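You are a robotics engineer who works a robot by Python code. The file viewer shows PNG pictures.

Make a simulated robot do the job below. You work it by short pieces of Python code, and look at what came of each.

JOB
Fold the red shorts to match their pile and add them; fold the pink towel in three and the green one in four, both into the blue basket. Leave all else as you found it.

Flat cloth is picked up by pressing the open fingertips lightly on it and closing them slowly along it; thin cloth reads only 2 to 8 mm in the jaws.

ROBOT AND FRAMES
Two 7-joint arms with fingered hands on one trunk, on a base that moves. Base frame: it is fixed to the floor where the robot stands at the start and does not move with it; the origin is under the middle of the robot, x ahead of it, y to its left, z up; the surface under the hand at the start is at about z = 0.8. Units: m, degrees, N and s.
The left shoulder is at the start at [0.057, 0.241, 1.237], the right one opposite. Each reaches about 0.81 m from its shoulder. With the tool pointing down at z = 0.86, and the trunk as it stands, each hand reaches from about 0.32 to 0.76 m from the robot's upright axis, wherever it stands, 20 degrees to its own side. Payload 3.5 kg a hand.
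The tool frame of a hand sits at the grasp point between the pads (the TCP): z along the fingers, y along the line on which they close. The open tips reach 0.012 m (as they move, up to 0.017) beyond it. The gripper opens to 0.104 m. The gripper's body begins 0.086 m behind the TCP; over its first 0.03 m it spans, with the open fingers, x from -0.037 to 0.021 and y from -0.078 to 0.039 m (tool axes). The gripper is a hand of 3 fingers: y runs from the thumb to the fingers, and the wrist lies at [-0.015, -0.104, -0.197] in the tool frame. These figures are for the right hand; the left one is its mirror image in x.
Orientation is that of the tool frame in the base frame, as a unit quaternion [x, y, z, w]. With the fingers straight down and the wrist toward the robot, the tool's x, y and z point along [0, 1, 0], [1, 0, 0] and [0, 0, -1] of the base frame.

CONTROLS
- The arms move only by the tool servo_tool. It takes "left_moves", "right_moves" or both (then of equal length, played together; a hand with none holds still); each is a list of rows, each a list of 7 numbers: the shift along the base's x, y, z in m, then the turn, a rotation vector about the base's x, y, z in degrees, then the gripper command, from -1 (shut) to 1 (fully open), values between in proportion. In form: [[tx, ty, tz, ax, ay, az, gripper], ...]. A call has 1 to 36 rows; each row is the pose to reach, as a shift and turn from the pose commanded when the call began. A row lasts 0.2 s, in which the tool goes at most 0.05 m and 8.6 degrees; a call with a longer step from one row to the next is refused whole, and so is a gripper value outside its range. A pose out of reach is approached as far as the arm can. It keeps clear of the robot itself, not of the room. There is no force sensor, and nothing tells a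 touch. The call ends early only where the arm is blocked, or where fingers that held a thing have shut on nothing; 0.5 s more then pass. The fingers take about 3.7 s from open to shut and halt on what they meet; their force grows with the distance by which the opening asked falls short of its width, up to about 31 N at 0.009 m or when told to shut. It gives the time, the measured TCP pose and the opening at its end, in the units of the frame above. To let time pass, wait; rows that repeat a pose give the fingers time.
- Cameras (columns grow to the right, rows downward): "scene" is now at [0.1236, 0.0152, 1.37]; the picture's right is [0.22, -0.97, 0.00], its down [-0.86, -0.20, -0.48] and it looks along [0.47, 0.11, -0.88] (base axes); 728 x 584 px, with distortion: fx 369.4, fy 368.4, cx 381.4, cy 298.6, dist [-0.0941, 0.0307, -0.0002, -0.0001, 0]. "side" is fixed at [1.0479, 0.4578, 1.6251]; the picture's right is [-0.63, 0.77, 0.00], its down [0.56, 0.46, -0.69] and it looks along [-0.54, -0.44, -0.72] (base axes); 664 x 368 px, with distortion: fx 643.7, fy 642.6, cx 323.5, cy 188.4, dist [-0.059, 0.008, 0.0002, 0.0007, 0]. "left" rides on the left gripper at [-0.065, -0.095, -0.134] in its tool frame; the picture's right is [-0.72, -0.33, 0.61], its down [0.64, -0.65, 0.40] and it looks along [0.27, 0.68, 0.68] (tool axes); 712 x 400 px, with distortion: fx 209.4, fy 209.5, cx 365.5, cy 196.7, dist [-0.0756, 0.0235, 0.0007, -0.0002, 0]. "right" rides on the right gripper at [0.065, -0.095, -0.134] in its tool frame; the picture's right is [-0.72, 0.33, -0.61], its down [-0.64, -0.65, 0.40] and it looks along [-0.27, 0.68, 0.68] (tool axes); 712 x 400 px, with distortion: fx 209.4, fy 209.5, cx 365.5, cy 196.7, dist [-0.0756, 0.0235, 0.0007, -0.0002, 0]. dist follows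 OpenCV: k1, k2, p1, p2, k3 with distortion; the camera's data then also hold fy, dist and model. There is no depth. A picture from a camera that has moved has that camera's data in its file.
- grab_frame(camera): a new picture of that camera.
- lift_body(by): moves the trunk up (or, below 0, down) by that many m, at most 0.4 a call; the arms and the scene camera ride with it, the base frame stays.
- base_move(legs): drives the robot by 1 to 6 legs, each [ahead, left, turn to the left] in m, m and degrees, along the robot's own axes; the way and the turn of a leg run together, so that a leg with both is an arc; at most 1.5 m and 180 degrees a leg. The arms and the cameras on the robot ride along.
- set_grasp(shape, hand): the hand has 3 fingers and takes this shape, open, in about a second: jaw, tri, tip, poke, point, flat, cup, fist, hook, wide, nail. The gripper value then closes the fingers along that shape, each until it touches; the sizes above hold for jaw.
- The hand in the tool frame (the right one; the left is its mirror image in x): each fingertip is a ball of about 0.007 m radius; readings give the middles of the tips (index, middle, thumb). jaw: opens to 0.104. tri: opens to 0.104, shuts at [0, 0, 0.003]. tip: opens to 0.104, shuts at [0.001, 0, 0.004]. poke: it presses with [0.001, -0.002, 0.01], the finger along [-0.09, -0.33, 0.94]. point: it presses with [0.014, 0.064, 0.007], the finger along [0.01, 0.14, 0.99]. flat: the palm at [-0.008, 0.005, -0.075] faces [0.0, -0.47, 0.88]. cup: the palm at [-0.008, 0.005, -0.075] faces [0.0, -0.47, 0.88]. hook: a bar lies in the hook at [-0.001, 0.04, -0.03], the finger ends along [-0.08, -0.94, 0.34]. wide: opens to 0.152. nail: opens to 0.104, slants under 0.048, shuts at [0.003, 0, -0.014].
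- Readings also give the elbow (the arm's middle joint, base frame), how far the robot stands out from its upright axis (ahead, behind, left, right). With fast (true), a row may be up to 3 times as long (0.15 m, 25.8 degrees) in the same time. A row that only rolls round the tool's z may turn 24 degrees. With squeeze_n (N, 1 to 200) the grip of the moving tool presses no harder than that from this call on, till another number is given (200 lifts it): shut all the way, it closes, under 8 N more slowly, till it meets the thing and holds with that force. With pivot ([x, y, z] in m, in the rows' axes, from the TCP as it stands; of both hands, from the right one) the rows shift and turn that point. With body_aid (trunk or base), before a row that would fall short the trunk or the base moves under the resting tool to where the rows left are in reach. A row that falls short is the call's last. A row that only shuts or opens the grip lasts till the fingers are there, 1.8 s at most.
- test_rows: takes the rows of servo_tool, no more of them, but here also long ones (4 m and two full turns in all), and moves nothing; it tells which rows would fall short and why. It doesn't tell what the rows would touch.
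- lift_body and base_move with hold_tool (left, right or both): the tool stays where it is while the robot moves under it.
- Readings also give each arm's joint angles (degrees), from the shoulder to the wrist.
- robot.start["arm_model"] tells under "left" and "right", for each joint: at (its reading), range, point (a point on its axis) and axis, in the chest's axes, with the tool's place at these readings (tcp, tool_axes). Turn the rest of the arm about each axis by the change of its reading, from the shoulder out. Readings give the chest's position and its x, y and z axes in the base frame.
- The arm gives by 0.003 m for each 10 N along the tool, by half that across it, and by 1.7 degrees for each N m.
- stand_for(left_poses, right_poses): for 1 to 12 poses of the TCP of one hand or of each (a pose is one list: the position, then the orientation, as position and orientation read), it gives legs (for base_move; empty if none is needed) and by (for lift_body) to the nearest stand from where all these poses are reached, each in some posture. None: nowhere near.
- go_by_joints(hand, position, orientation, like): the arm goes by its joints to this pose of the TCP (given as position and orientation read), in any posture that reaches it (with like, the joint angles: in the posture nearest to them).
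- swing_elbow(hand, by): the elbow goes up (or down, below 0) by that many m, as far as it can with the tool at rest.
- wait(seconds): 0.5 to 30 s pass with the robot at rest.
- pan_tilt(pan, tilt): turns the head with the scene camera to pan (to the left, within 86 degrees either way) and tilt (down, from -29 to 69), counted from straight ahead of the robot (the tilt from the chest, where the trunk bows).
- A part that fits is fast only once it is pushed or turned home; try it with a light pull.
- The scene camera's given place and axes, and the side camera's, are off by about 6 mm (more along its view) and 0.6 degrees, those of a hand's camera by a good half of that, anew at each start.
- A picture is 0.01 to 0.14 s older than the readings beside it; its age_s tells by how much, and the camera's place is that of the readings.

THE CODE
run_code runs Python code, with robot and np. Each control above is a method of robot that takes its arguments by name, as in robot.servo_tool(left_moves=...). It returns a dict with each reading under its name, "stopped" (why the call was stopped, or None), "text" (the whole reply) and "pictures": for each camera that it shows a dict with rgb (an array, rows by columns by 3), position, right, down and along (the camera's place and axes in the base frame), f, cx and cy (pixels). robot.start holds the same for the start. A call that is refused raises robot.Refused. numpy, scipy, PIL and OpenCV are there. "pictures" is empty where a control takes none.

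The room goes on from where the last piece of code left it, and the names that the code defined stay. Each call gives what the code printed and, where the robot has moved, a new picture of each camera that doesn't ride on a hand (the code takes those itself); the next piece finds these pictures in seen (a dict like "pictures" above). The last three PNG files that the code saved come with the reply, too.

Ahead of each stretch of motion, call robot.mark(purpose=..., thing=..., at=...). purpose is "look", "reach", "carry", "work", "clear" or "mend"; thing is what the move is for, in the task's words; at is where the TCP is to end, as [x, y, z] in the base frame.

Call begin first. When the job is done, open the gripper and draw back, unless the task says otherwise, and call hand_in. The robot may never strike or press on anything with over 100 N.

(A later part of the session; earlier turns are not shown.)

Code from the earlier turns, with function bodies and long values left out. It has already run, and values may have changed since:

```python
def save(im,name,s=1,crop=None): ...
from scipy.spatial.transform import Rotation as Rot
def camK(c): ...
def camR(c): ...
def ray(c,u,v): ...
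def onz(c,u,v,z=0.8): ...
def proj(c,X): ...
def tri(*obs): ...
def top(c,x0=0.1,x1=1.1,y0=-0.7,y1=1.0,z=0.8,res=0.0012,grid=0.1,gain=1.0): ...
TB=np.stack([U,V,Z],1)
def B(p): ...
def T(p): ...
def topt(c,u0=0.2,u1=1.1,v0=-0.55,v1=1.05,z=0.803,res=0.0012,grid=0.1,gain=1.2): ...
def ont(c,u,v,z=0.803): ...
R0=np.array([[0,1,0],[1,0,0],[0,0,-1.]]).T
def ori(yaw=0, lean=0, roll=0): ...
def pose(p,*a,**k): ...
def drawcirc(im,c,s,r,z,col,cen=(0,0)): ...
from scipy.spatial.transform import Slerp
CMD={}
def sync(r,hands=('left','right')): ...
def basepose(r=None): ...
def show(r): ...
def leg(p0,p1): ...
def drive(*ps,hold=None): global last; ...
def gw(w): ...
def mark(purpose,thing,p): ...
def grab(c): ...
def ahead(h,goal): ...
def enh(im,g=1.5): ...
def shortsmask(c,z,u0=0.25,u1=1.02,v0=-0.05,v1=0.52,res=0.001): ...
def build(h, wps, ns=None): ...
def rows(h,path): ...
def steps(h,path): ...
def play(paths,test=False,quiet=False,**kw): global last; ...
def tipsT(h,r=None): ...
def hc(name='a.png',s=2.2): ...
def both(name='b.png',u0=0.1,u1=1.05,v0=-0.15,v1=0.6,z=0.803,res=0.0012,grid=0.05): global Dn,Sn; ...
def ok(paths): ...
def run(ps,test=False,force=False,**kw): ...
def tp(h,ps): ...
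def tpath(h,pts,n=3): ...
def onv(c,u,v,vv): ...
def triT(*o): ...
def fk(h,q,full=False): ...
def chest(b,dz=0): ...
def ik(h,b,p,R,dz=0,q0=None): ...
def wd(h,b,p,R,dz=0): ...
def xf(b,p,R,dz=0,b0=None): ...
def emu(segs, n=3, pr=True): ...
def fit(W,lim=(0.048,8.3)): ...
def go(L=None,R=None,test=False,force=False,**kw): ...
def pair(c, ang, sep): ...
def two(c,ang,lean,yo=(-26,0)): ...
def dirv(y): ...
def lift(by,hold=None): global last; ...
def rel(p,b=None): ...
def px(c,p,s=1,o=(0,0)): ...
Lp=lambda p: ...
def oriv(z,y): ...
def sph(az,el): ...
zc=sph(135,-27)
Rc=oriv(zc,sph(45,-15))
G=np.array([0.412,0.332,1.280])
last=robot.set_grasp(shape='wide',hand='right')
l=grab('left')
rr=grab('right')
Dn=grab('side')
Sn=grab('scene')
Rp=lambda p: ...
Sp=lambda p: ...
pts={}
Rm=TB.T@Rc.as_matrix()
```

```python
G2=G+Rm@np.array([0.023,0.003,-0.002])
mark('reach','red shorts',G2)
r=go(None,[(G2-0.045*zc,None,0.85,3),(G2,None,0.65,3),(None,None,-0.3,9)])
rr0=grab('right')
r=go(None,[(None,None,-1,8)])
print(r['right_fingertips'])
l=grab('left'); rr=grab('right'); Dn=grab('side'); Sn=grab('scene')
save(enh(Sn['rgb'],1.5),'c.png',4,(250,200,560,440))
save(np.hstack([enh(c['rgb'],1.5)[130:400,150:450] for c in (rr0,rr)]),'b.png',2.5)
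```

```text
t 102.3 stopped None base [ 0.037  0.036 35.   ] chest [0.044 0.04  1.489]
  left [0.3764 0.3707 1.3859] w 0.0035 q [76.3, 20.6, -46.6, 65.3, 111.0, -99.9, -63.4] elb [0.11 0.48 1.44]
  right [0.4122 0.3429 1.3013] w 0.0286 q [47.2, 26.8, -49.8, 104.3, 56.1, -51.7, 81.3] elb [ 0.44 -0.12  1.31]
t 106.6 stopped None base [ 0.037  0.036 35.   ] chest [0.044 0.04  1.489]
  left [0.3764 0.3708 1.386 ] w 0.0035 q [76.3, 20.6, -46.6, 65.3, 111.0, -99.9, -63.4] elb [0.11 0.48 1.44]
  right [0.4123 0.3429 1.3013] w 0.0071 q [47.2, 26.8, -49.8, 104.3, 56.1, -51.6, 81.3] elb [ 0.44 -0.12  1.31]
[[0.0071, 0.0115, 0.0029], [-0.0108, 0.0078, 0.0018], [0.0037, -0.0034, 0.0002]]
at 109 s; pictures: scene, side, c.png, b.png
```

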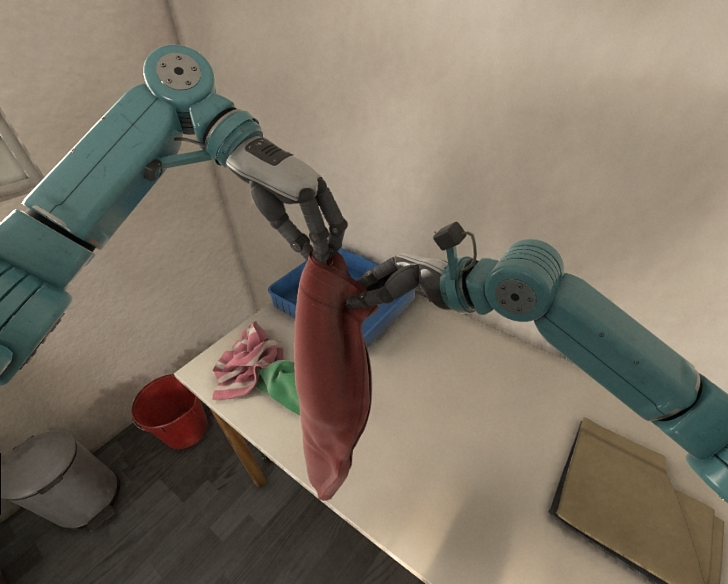

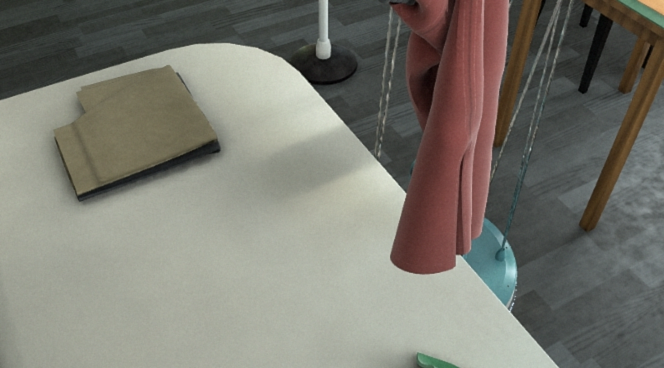

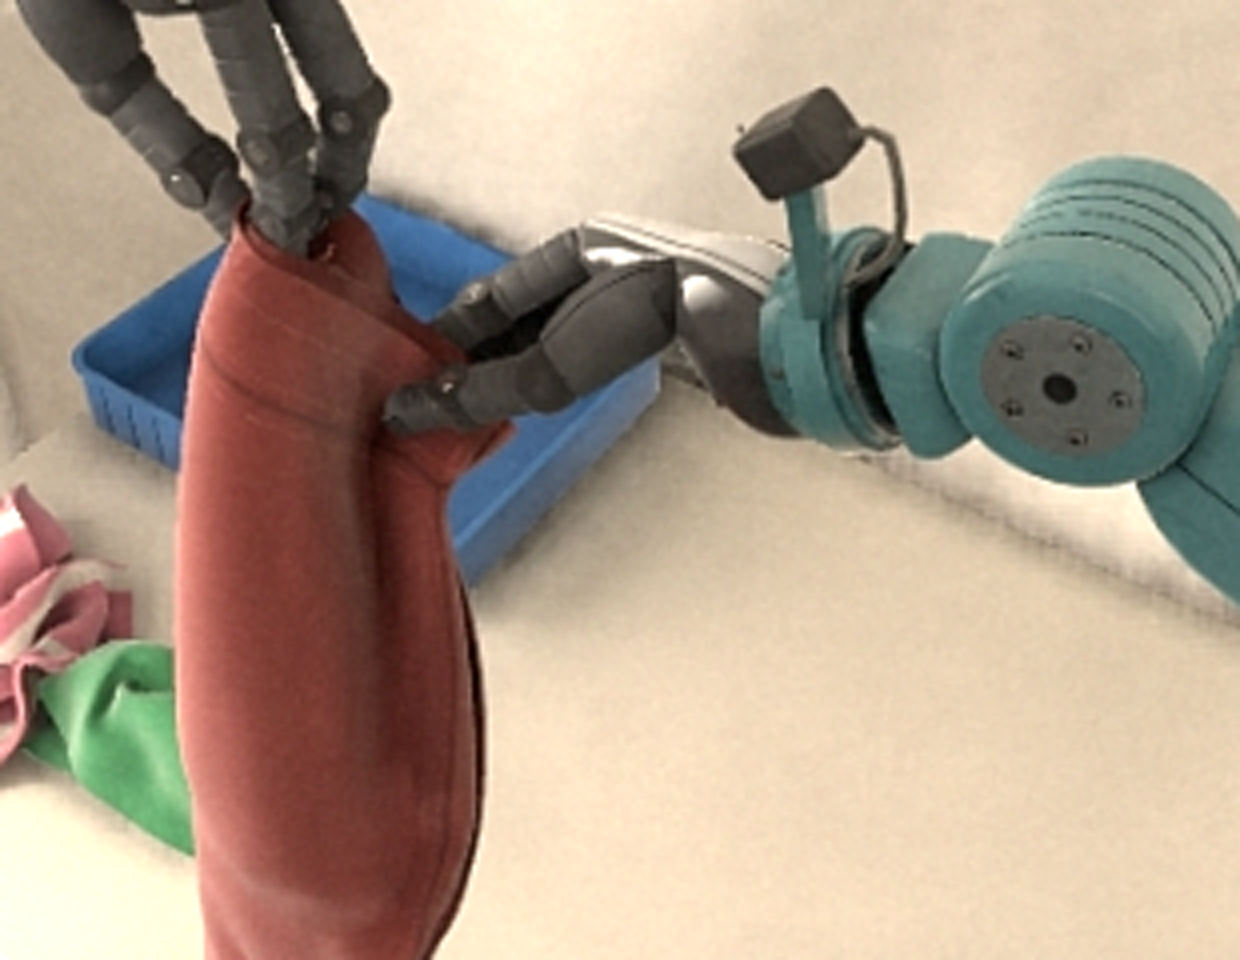

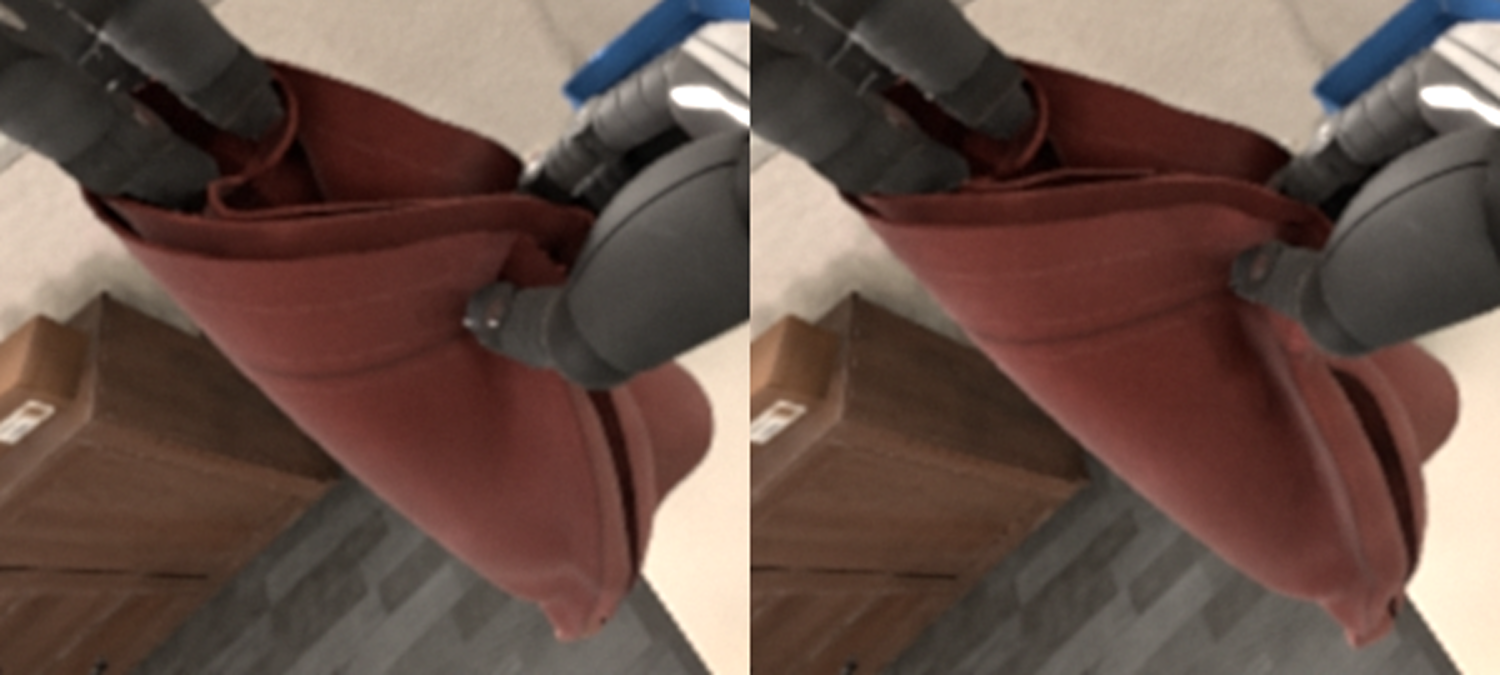

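```python
def hori(h,head=0,lean=15,yaw=15,roll=10):
    s=1 if h=='left' else -1
    # lean about the robot's own left axis, hands splayed so their cameras stay apart
    return Rot.from_matrix(TB)*Rot.from_euler('z',head,degrees=True)*Rot.from_euler('y',-lean,degrees=True)*Rot.from_euler('x',-s*roll,degrees=True)*Rot.from_euler('z',-s*yaw,degrees=True)*Rot.from_matrix(R0)
print(T(hori('left').apply([0,0,1])),T(hori('left').apply([-0.065,-0.095,-0.134])))
hl,hr=hori('left',35,20,18,10),hori('right',35,20,15,10)
mid=lambda a,b,t=0.5: Slerp([0,1],Rot.concatenate([a,b]))(t)
L=[(rel((0.48,0.085,1.378)),mid(CMD['left'][1],hl),None,6),(rel((0.50,0.064,1.365)),hl,None,7)]
R=[(rel((0.49,-0.022,1.335)),mid(CMD['right'][1],hr),None,6),(rel((0.50,-0.064,1.365)),hr,None,7)]
ps=fit({'left':L,'right':R})
print([round(np.linalg.norm(a[0]-b[0]),3) for a,b in zip(ps['left'],ps['right'])])
print([round(np.linalg.norm(a[0]+T(a[1].apply([-0.065,-0.095,-0.134]))-b[0]-T(b[1].apply([0.065,-0.095,-0.134]))),3) for a,b in zip(ps['left'],ps['right'])])
if go(L,R,test=True):
    mark('carry','red shorts',R[-1][0])
    r=go(L,R)
    l=grab('left'); rr=grab('right'); Dn=grab('side'); Sn=grab('scene')
    save(enh(Sn['rgb'],1.5),'c.png',3,(200,120,580,520))
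    save(np.vstack([enh(l['rgb']),enh(rr['rgb'])]),'b.png',1.6)
```

```text
[ 0.254887   -0.17364818 -0.95125124] [-0.14075779 -0.01434821  0.10577039]
[np.float64(0.097), np.float64(0.099), np.float64(0.103), np.float64(0.107), np.float64(0.112), np.float64(0.116), np.float64(0.119), np.float64(0.123), np.float64(0.125), np.float64(0.127), np.float64(0.128), np.float64(0.129), np.float64(0.128)]
[np.float64(0.284), np.float64(0.28), np.float64(0.274), np.float64(0.265), np.float64(0.252), np.float64(0.237), np.float64(0.223), np.float64(0.207), np.float64(0.189), np.float64(0.17), np.float64(0.149), np.float64(0.128), np.float64(0.105)]
{'left': (np.float64(0.0063), np.float64(7.76)), 'right': (np.float64(0.0131), np.float64(5.54))} every row is in reach
t 115.8 stopped None base [ 0.037  0.036 35.   ] chest [0.044 0.04  1.489]
  left [0.4104 0.3739 1.3661] w 0.0034 q [62.8, 32.1, -54.0, 121.5, 32.1, -80.5, 51.7] elb [0.04 0.5  1.38]
  right [0.4836 0.2704 1.3653] w 0.0039 q [70.5, 34.8, -63.3, 121.5, 32.9, -79.3, 61.8] elb [ 0.49 -0.12  1.41]
at 119 s; pictures: scene, side, c.png, b.png
```

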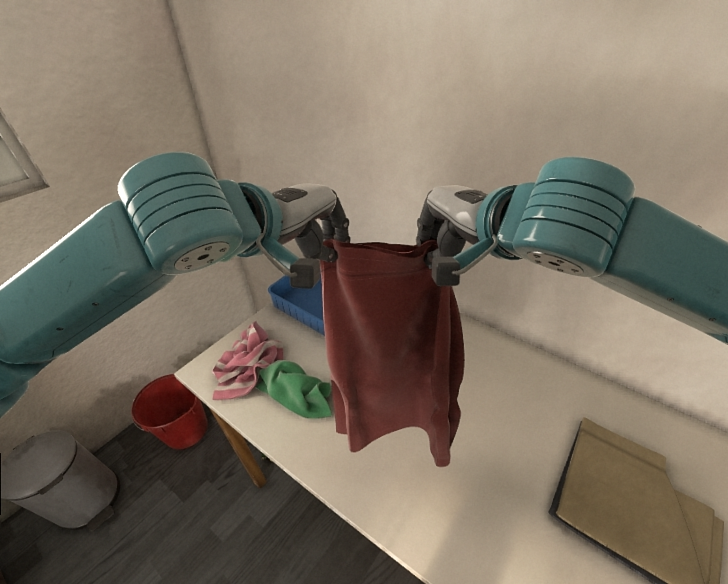

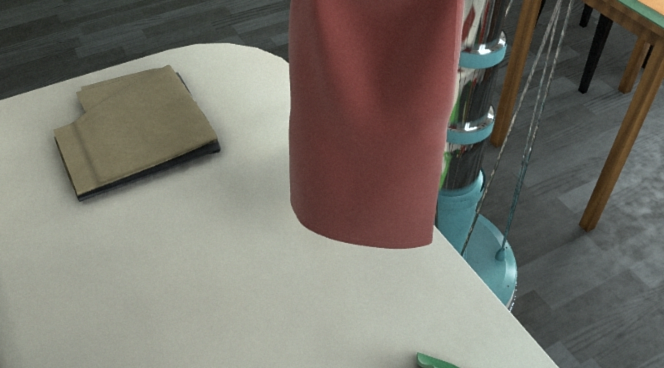

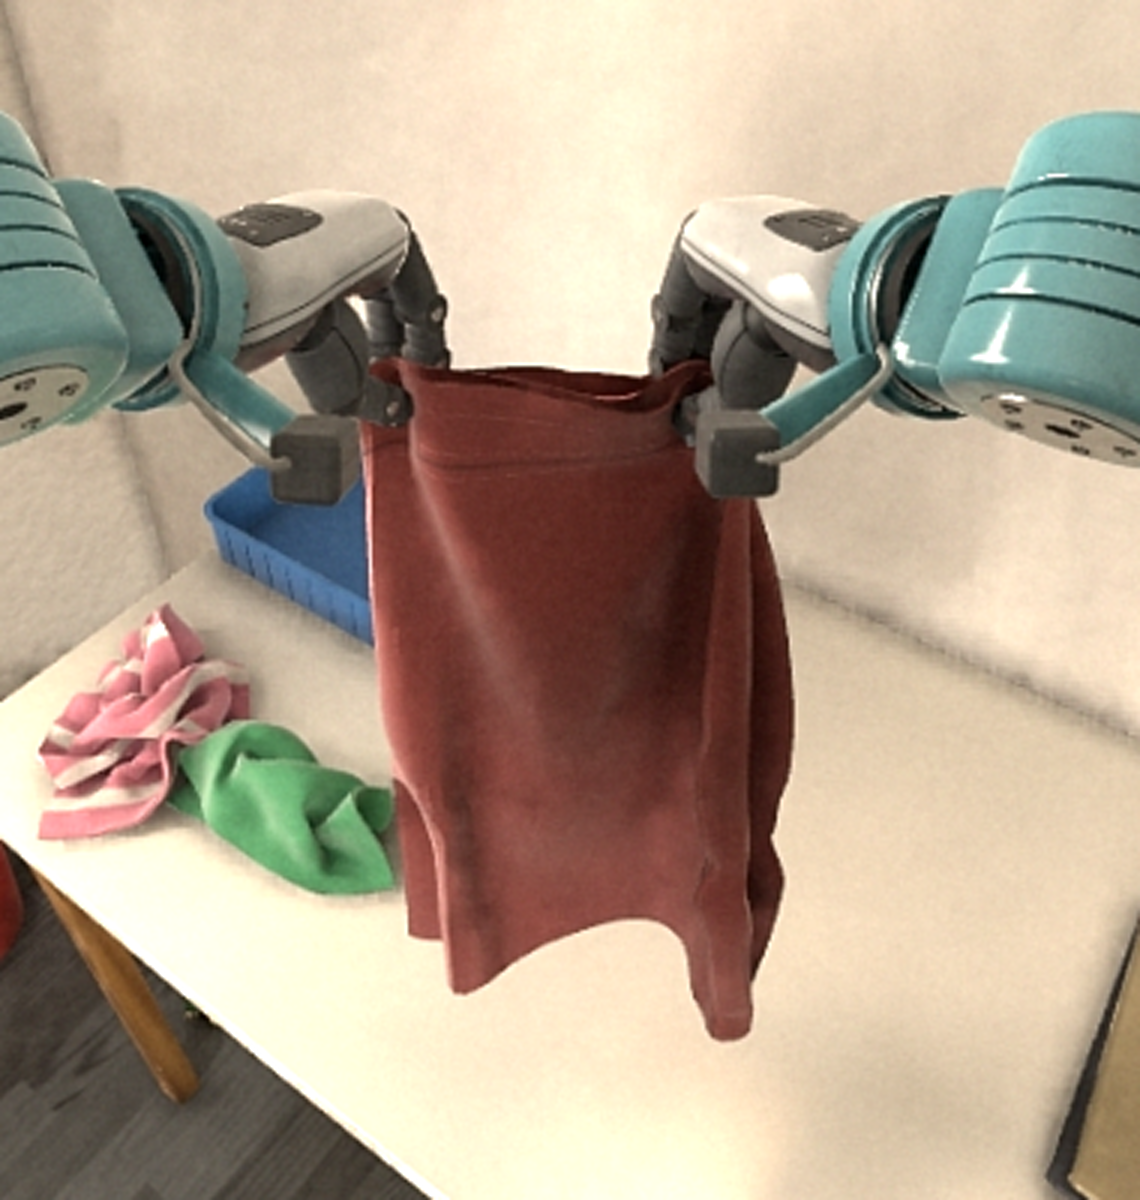

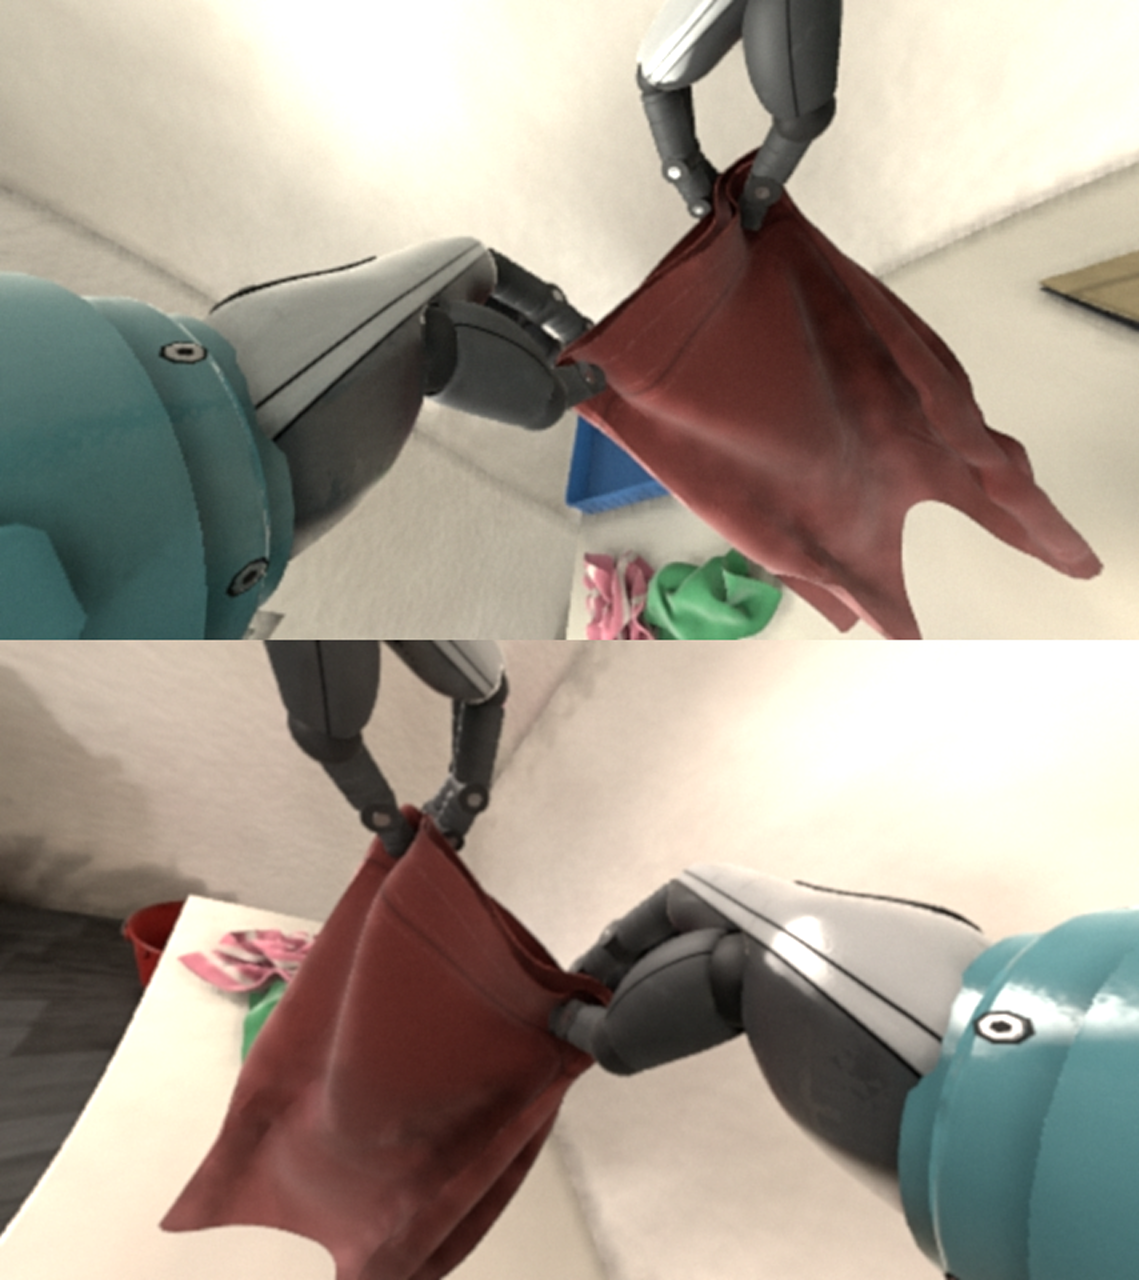

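```python
b=basepose()
def torel(p,b=None):
    b=basepose() if b is None else b
    return Rot.from_euler('z',-b[2],degrees=True).apply(np.array(p)-[b[0],b[1],0])
Sp=lambda p:px(Sn,p,3,(200,120)); Lp=lambda p:px(l,p,1.6); Rp=lambda p:px(rr,(p[0],p[1]-640),1.6)
for n,o in [('top inseam',(Sp((460,992)),Rp((162,1227)))),('top outer',(Sp((730,1038)),Lp((1095,575)))),('bot inseam',(Sp((410,937)),Lp((845,630))))]:
    X,e=triT(*o); print(n,torel(X).round(3),e)
for c,ps in ((Sn,[Sp(p) for p in [(460,992),(540,940),(630,918),(680,935),(700,1010),(730,1038),(765,960),(410,937)]]),(Dn,[(Dn,)+p for p in [(292,205),(305,228),(340,241),(400,248),(432,243)]])):
    print([torel(ont(*p,0.925)).round(3)[:2].tolist() for p in ps])
```

```text
top inseam [0.438 0.056 0.944] [0.0005 0.0005]
top outer [ 0.423 -0.119  0.896] [0.0082 0.0082]
bot inseam [0.497 0.09  0.91 ] [0.0067 0.0067]
[[0.447, 0.057], [0.485, 0.003], [0.502, -0.061], [0.489, -0.095], [0.434, -0.104], [0.414, -0.122], [0.469, -0.153], [0.487, 0.094]]
[[0.52, -0.121], [0.551, -0.083], [0.55, -0.028], [0.524, 0.052], [0.496, 0.089]]
at 119 s; pictures: none, as the robot has not moved
```

```python
hl,hr=hori('left',35,15,-10,20),hori('right',35,15,-12,20)
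L=[(rel((0.53,0.067,1.372)),hl,None,6)]
R=[(rel((0.53,-0.067,1.358)),hr,None,6)]
def camgap(ps): return min(round(np.linalg.norm(a[0]+T(a[1].apply([-0.065,-0.095,-0.134]))-b[0]-T(b[1].apply([0.065,-0.095,-0.134]))),3) for a,b in zip(ps['left'],ps['right']))
print(camgap(fit({'left':L,'right':R})))
def look(box=(200,120,580,520),s=3):
    global l,rr,Dn,Sn
    l=grab('left'); rr=grab('right'); Dn=grab('side'); Sn=grab('scene')
    save(enh(Sn['rgb'],1.5),'c.png',s,box)
    save(np.vstack([enh(l['rgb'],1.3),enh(rr['rgb'],1.3)]),'b.png',1.6)
if go(L,R,test=True):
    mark('carry','red shorts',R[-1][0])
    r=go(L,R); look()
```

```text
0.073
{'left': (np.float64(0.0052), np.float64(5.21)), 'right': (np.float64(0.0052), np.float64(5.06))} every row is in reach
t 121.1 stopped None base [ 0.037  0.036 35.   ] chest [0.044 0.04  1.488]
  left [0.4341 0.3911 1.3726] w 0.0035 q [62.6, 24.4, -48.3, 112.5, 30.6, -91.5, 73.4] elb [0.08 0.48 1.37]
  right [0.507  0.2871 1.3593] w 0.0036 q [68.0, 28.6, -58.1, 112.6, 33.2, -87.6, 82.5] elb [ 0.48 -0.1   1.4 ]
at 123 s; pictures: scene, side, c.png, b.png
```

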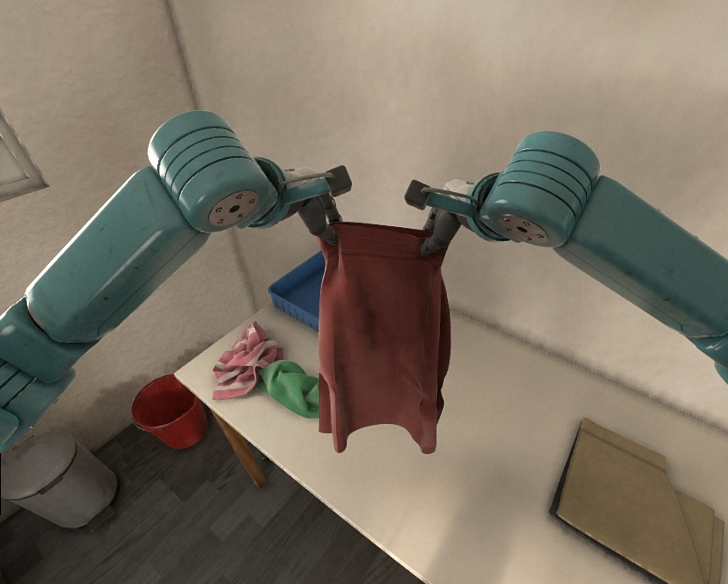

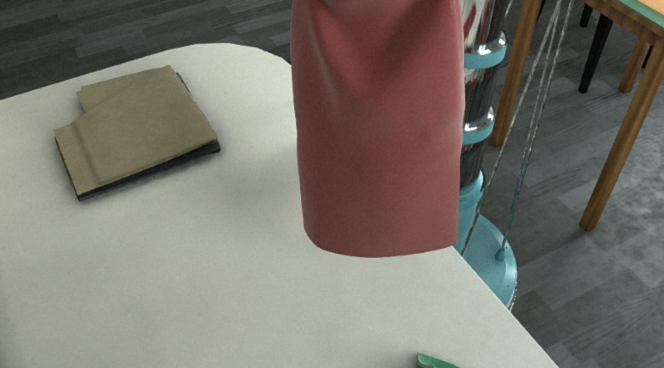

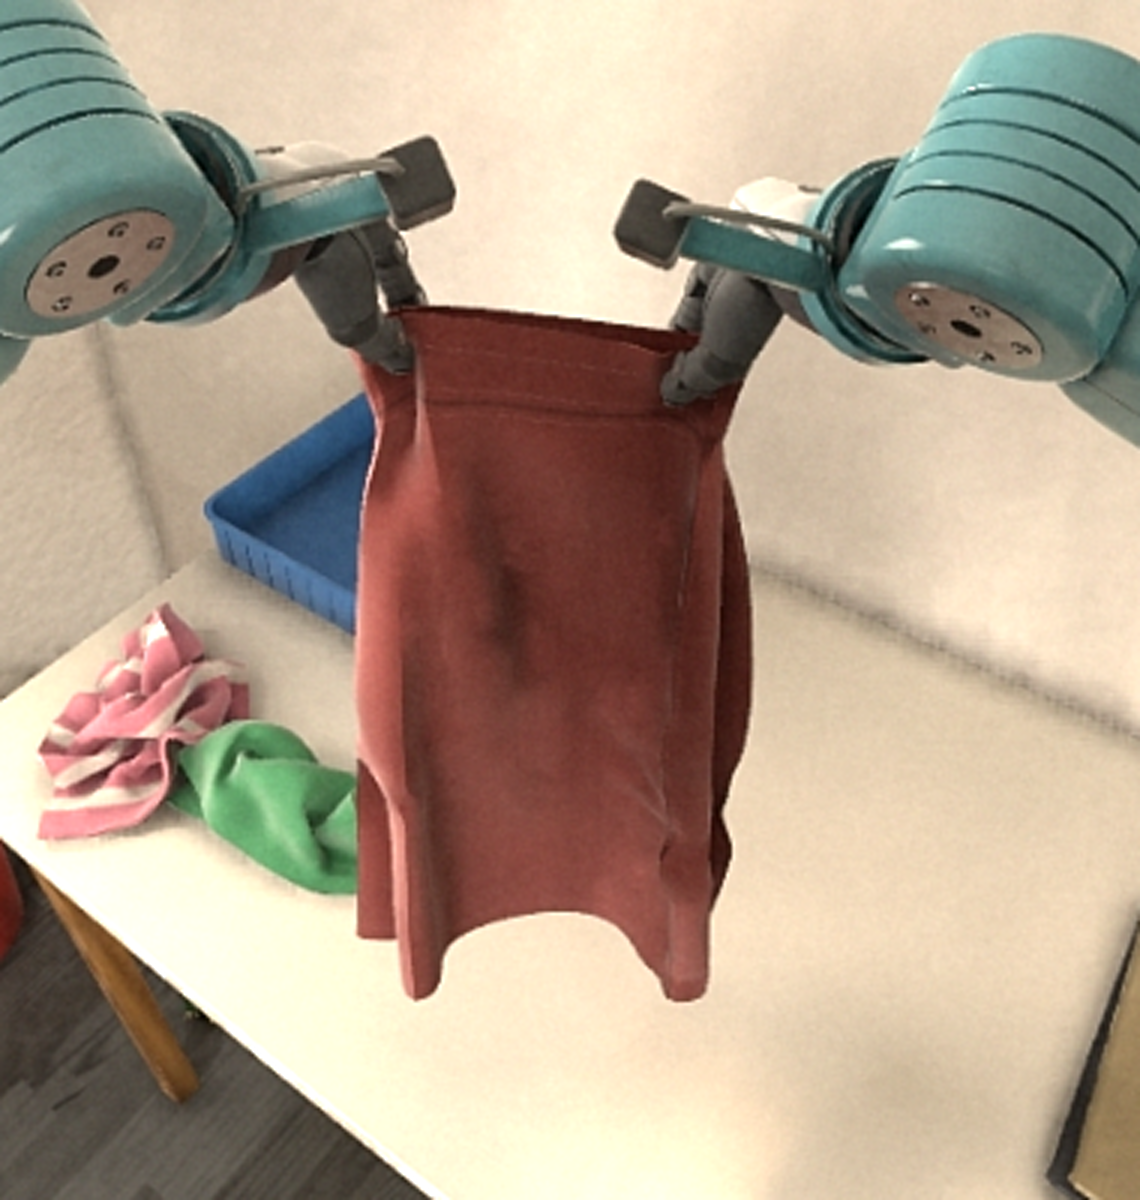

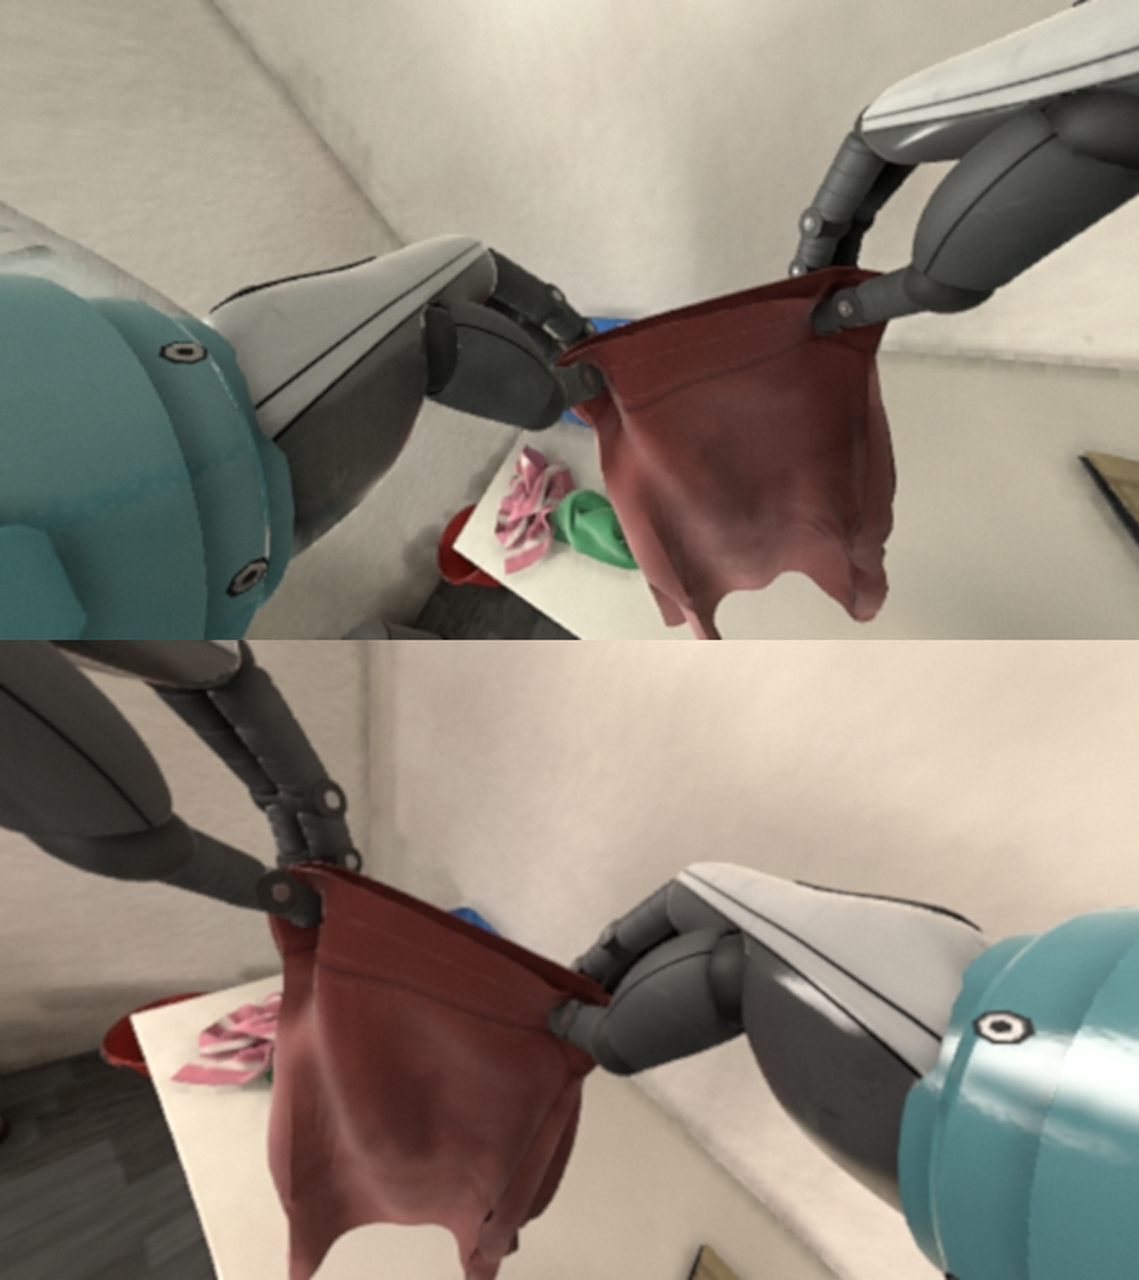

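```python
hl,hr=hori('left',35,15,26,-6),hori('right',35,15,30,-10)
L=[(rel((0.53,0.065,1.368)),hl,None,7)]
R=[(rel((0.53,-0.065,1.362)),hr,None,7)]
print(camgap(fit({'left':L,'right':R})))
if go(L,R,test=True):
    mark('carry','red shorts',R[-1][0])
    r=go(L,R); look()
```

```text
0.062
{'left': (np.float64(0.0006), np.float64(6.31)), 'right': (np.float64(0.0006), np.float64(7.32))} every row is in reach
t 125.2 stopped None base [ 0.037  0.036 35.   ] chest [0.044 0.04  1.488]
  left [0.4345 0.3909 1.3693] w 0.0034 q [74.1, 23.7, -59.3, 106.3, 39.1, -89.0, 37.2] elb [0.09 0.49 1.42]
  right [0.5072 0.2877 1.3628] w 0.0027 q [82.0, 25.6, -69.9, 104.8, 44.5, -84.7, 38.3] elb [ 0.49 -0.07  1.46]
at 127 s; pictures: scene, side, c.png, b.png
```

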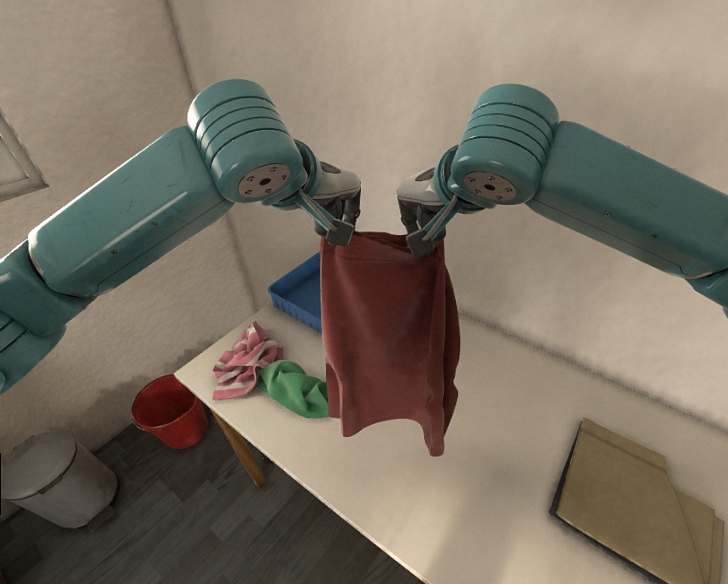

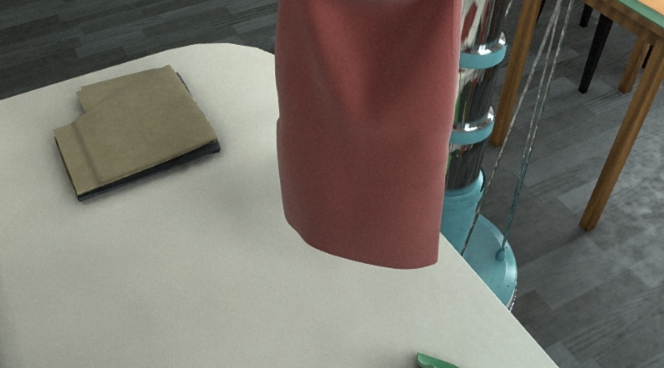

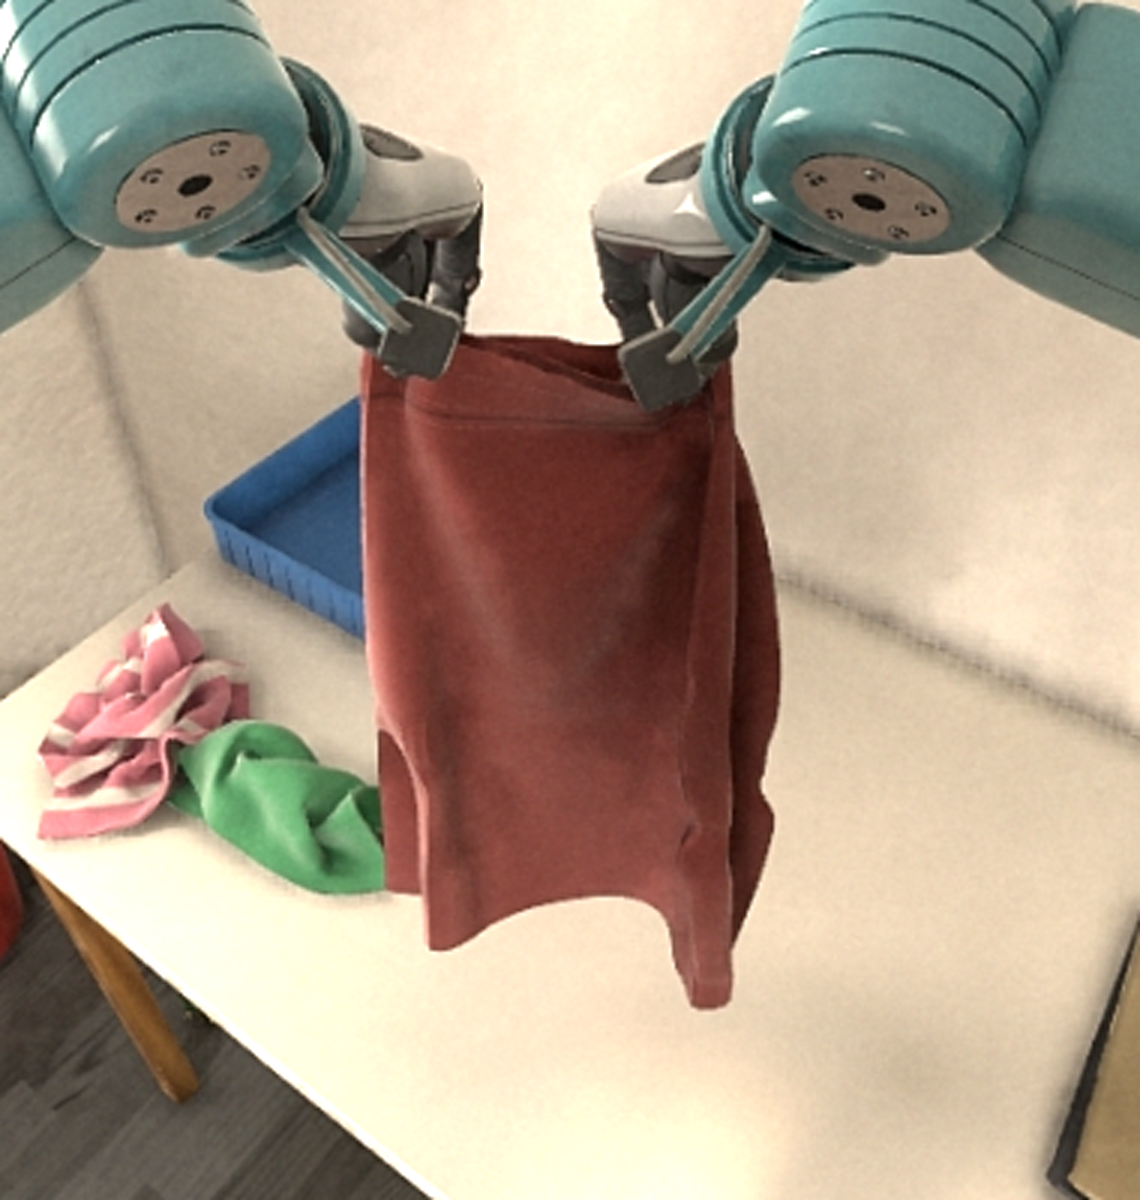

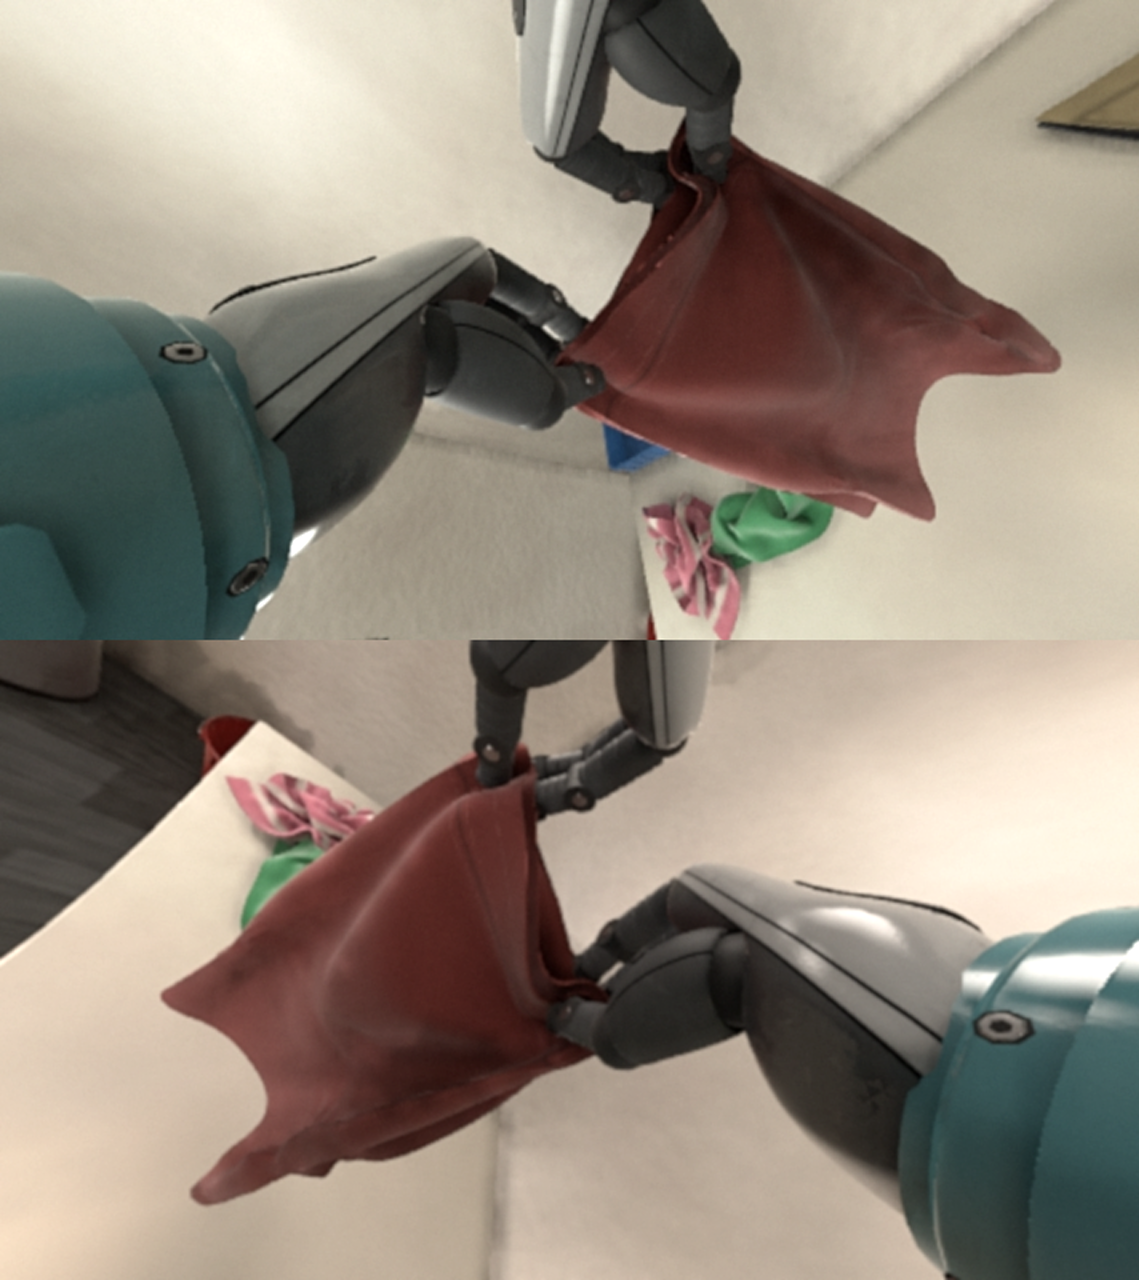

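```python
VC=-0.149; HS=0.064
def hp(u,v,z,lean,head=0,yaw=(22,24),roll=(-2,-4),dz=0.003,hs=None):
    hs=HS if hs is None else hs
    return {'left':(np.array([u,v+hs,z+dz]),hori('left',head,lean,yaw[0],roll[0])),'right':(np.array([u,v-hs,z-dz]),hori('right',head,lean,yaw[1],roll[1]))}
def go2(seq,**kw):
    return go([d['left']+(g,n) for d,g,n in seq],[d['right']+(g,n) for d,g,n in seq],**kw)
mark('carry','red shorts',(0.80,VC-0.03-HS,1.31))
r=drive((0.055,-0.165,0))
seq=[(hp(0.70,VC-0.03,1.335,35),None,4),(hp(0.80,VC-0.04,1.31,50),None,5)]
if go2(seq,test=True):
    r=go2(seq)
    b=basepose()
    for dz in (-0.29,):
        emu([(b,dz,hp(0.80,VC-0.04,1.31,50)),(b,dz,hp(0.87,VC-0.06,1.27,55)),(b,dz,hp(0.70,VC,1.20,40)),(b,dz,hp(0.54,VC,1.08,15)),(b,dz,hp(0.65,VC,1.0,12)),(b,dz,hp(0.765,VC,0.845,12))])
    look((200,100,580,560),2.5)
```

```text
t 129.5 stopped None base [ 0.062 -0.165 -0.3  ] chest [ 0.062 -0.165  1.488]
  left [ 0.5839 -0.1012  1.3697] w 0.0032 q [74.1, 23.8, -59.3, 106.2, 39.1, -89.0, 37.1] elb [0.36 0.18 1.42]
  right [ 0.5839 -0.2286  1.3628] w 0.001 q [82.0, 25.6, -69.9, 104.8, 44.5, -84.7, 38.2] elb [ 0.36 -0.51  1.46]
{'left': (np.float64(0.0337), np.float64(5.31)), 'right': (np.float64(0.0337), np.float64(5.58))} every row is in reach
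t 133.0 stopped None base [ 0.062 -0.165 -0.3  ] chest [ 0.063 -0.164  1.488]
  left [ 0.8004 -0.1244  1.3131] w 0.0031 q [64.4, 6.0, -60.3, 54.2, -18.2, -30.0, 54.3] elb [0.36 0.08 1.37]
  right [ 0.8005 -0.2519  1.3065] w 0.001 q [65.8, 14.2, -66.3, 59.2, -14.1, -29.5, 55.3] elb [ 0.36 -0.45  1.37]
False left hand would fall short: row 5, 6, 18 (row 5: the arm is stretched; short by 0.019 m and 1.0 degrees; the last pose is in reach with the trunk moved by -0.05 m; with body_aid the robot looks for a place from which the rows are in reach)
right hand would fall short: row 6, 18 (row 6: the arm is stretched; short by 0.016 m and 1.0 degrees; the last pose is in reach with the trunk moved by -0.1 m; with body_aid the r
at 136 s; pictures: scene, side, c.png, b.png
```

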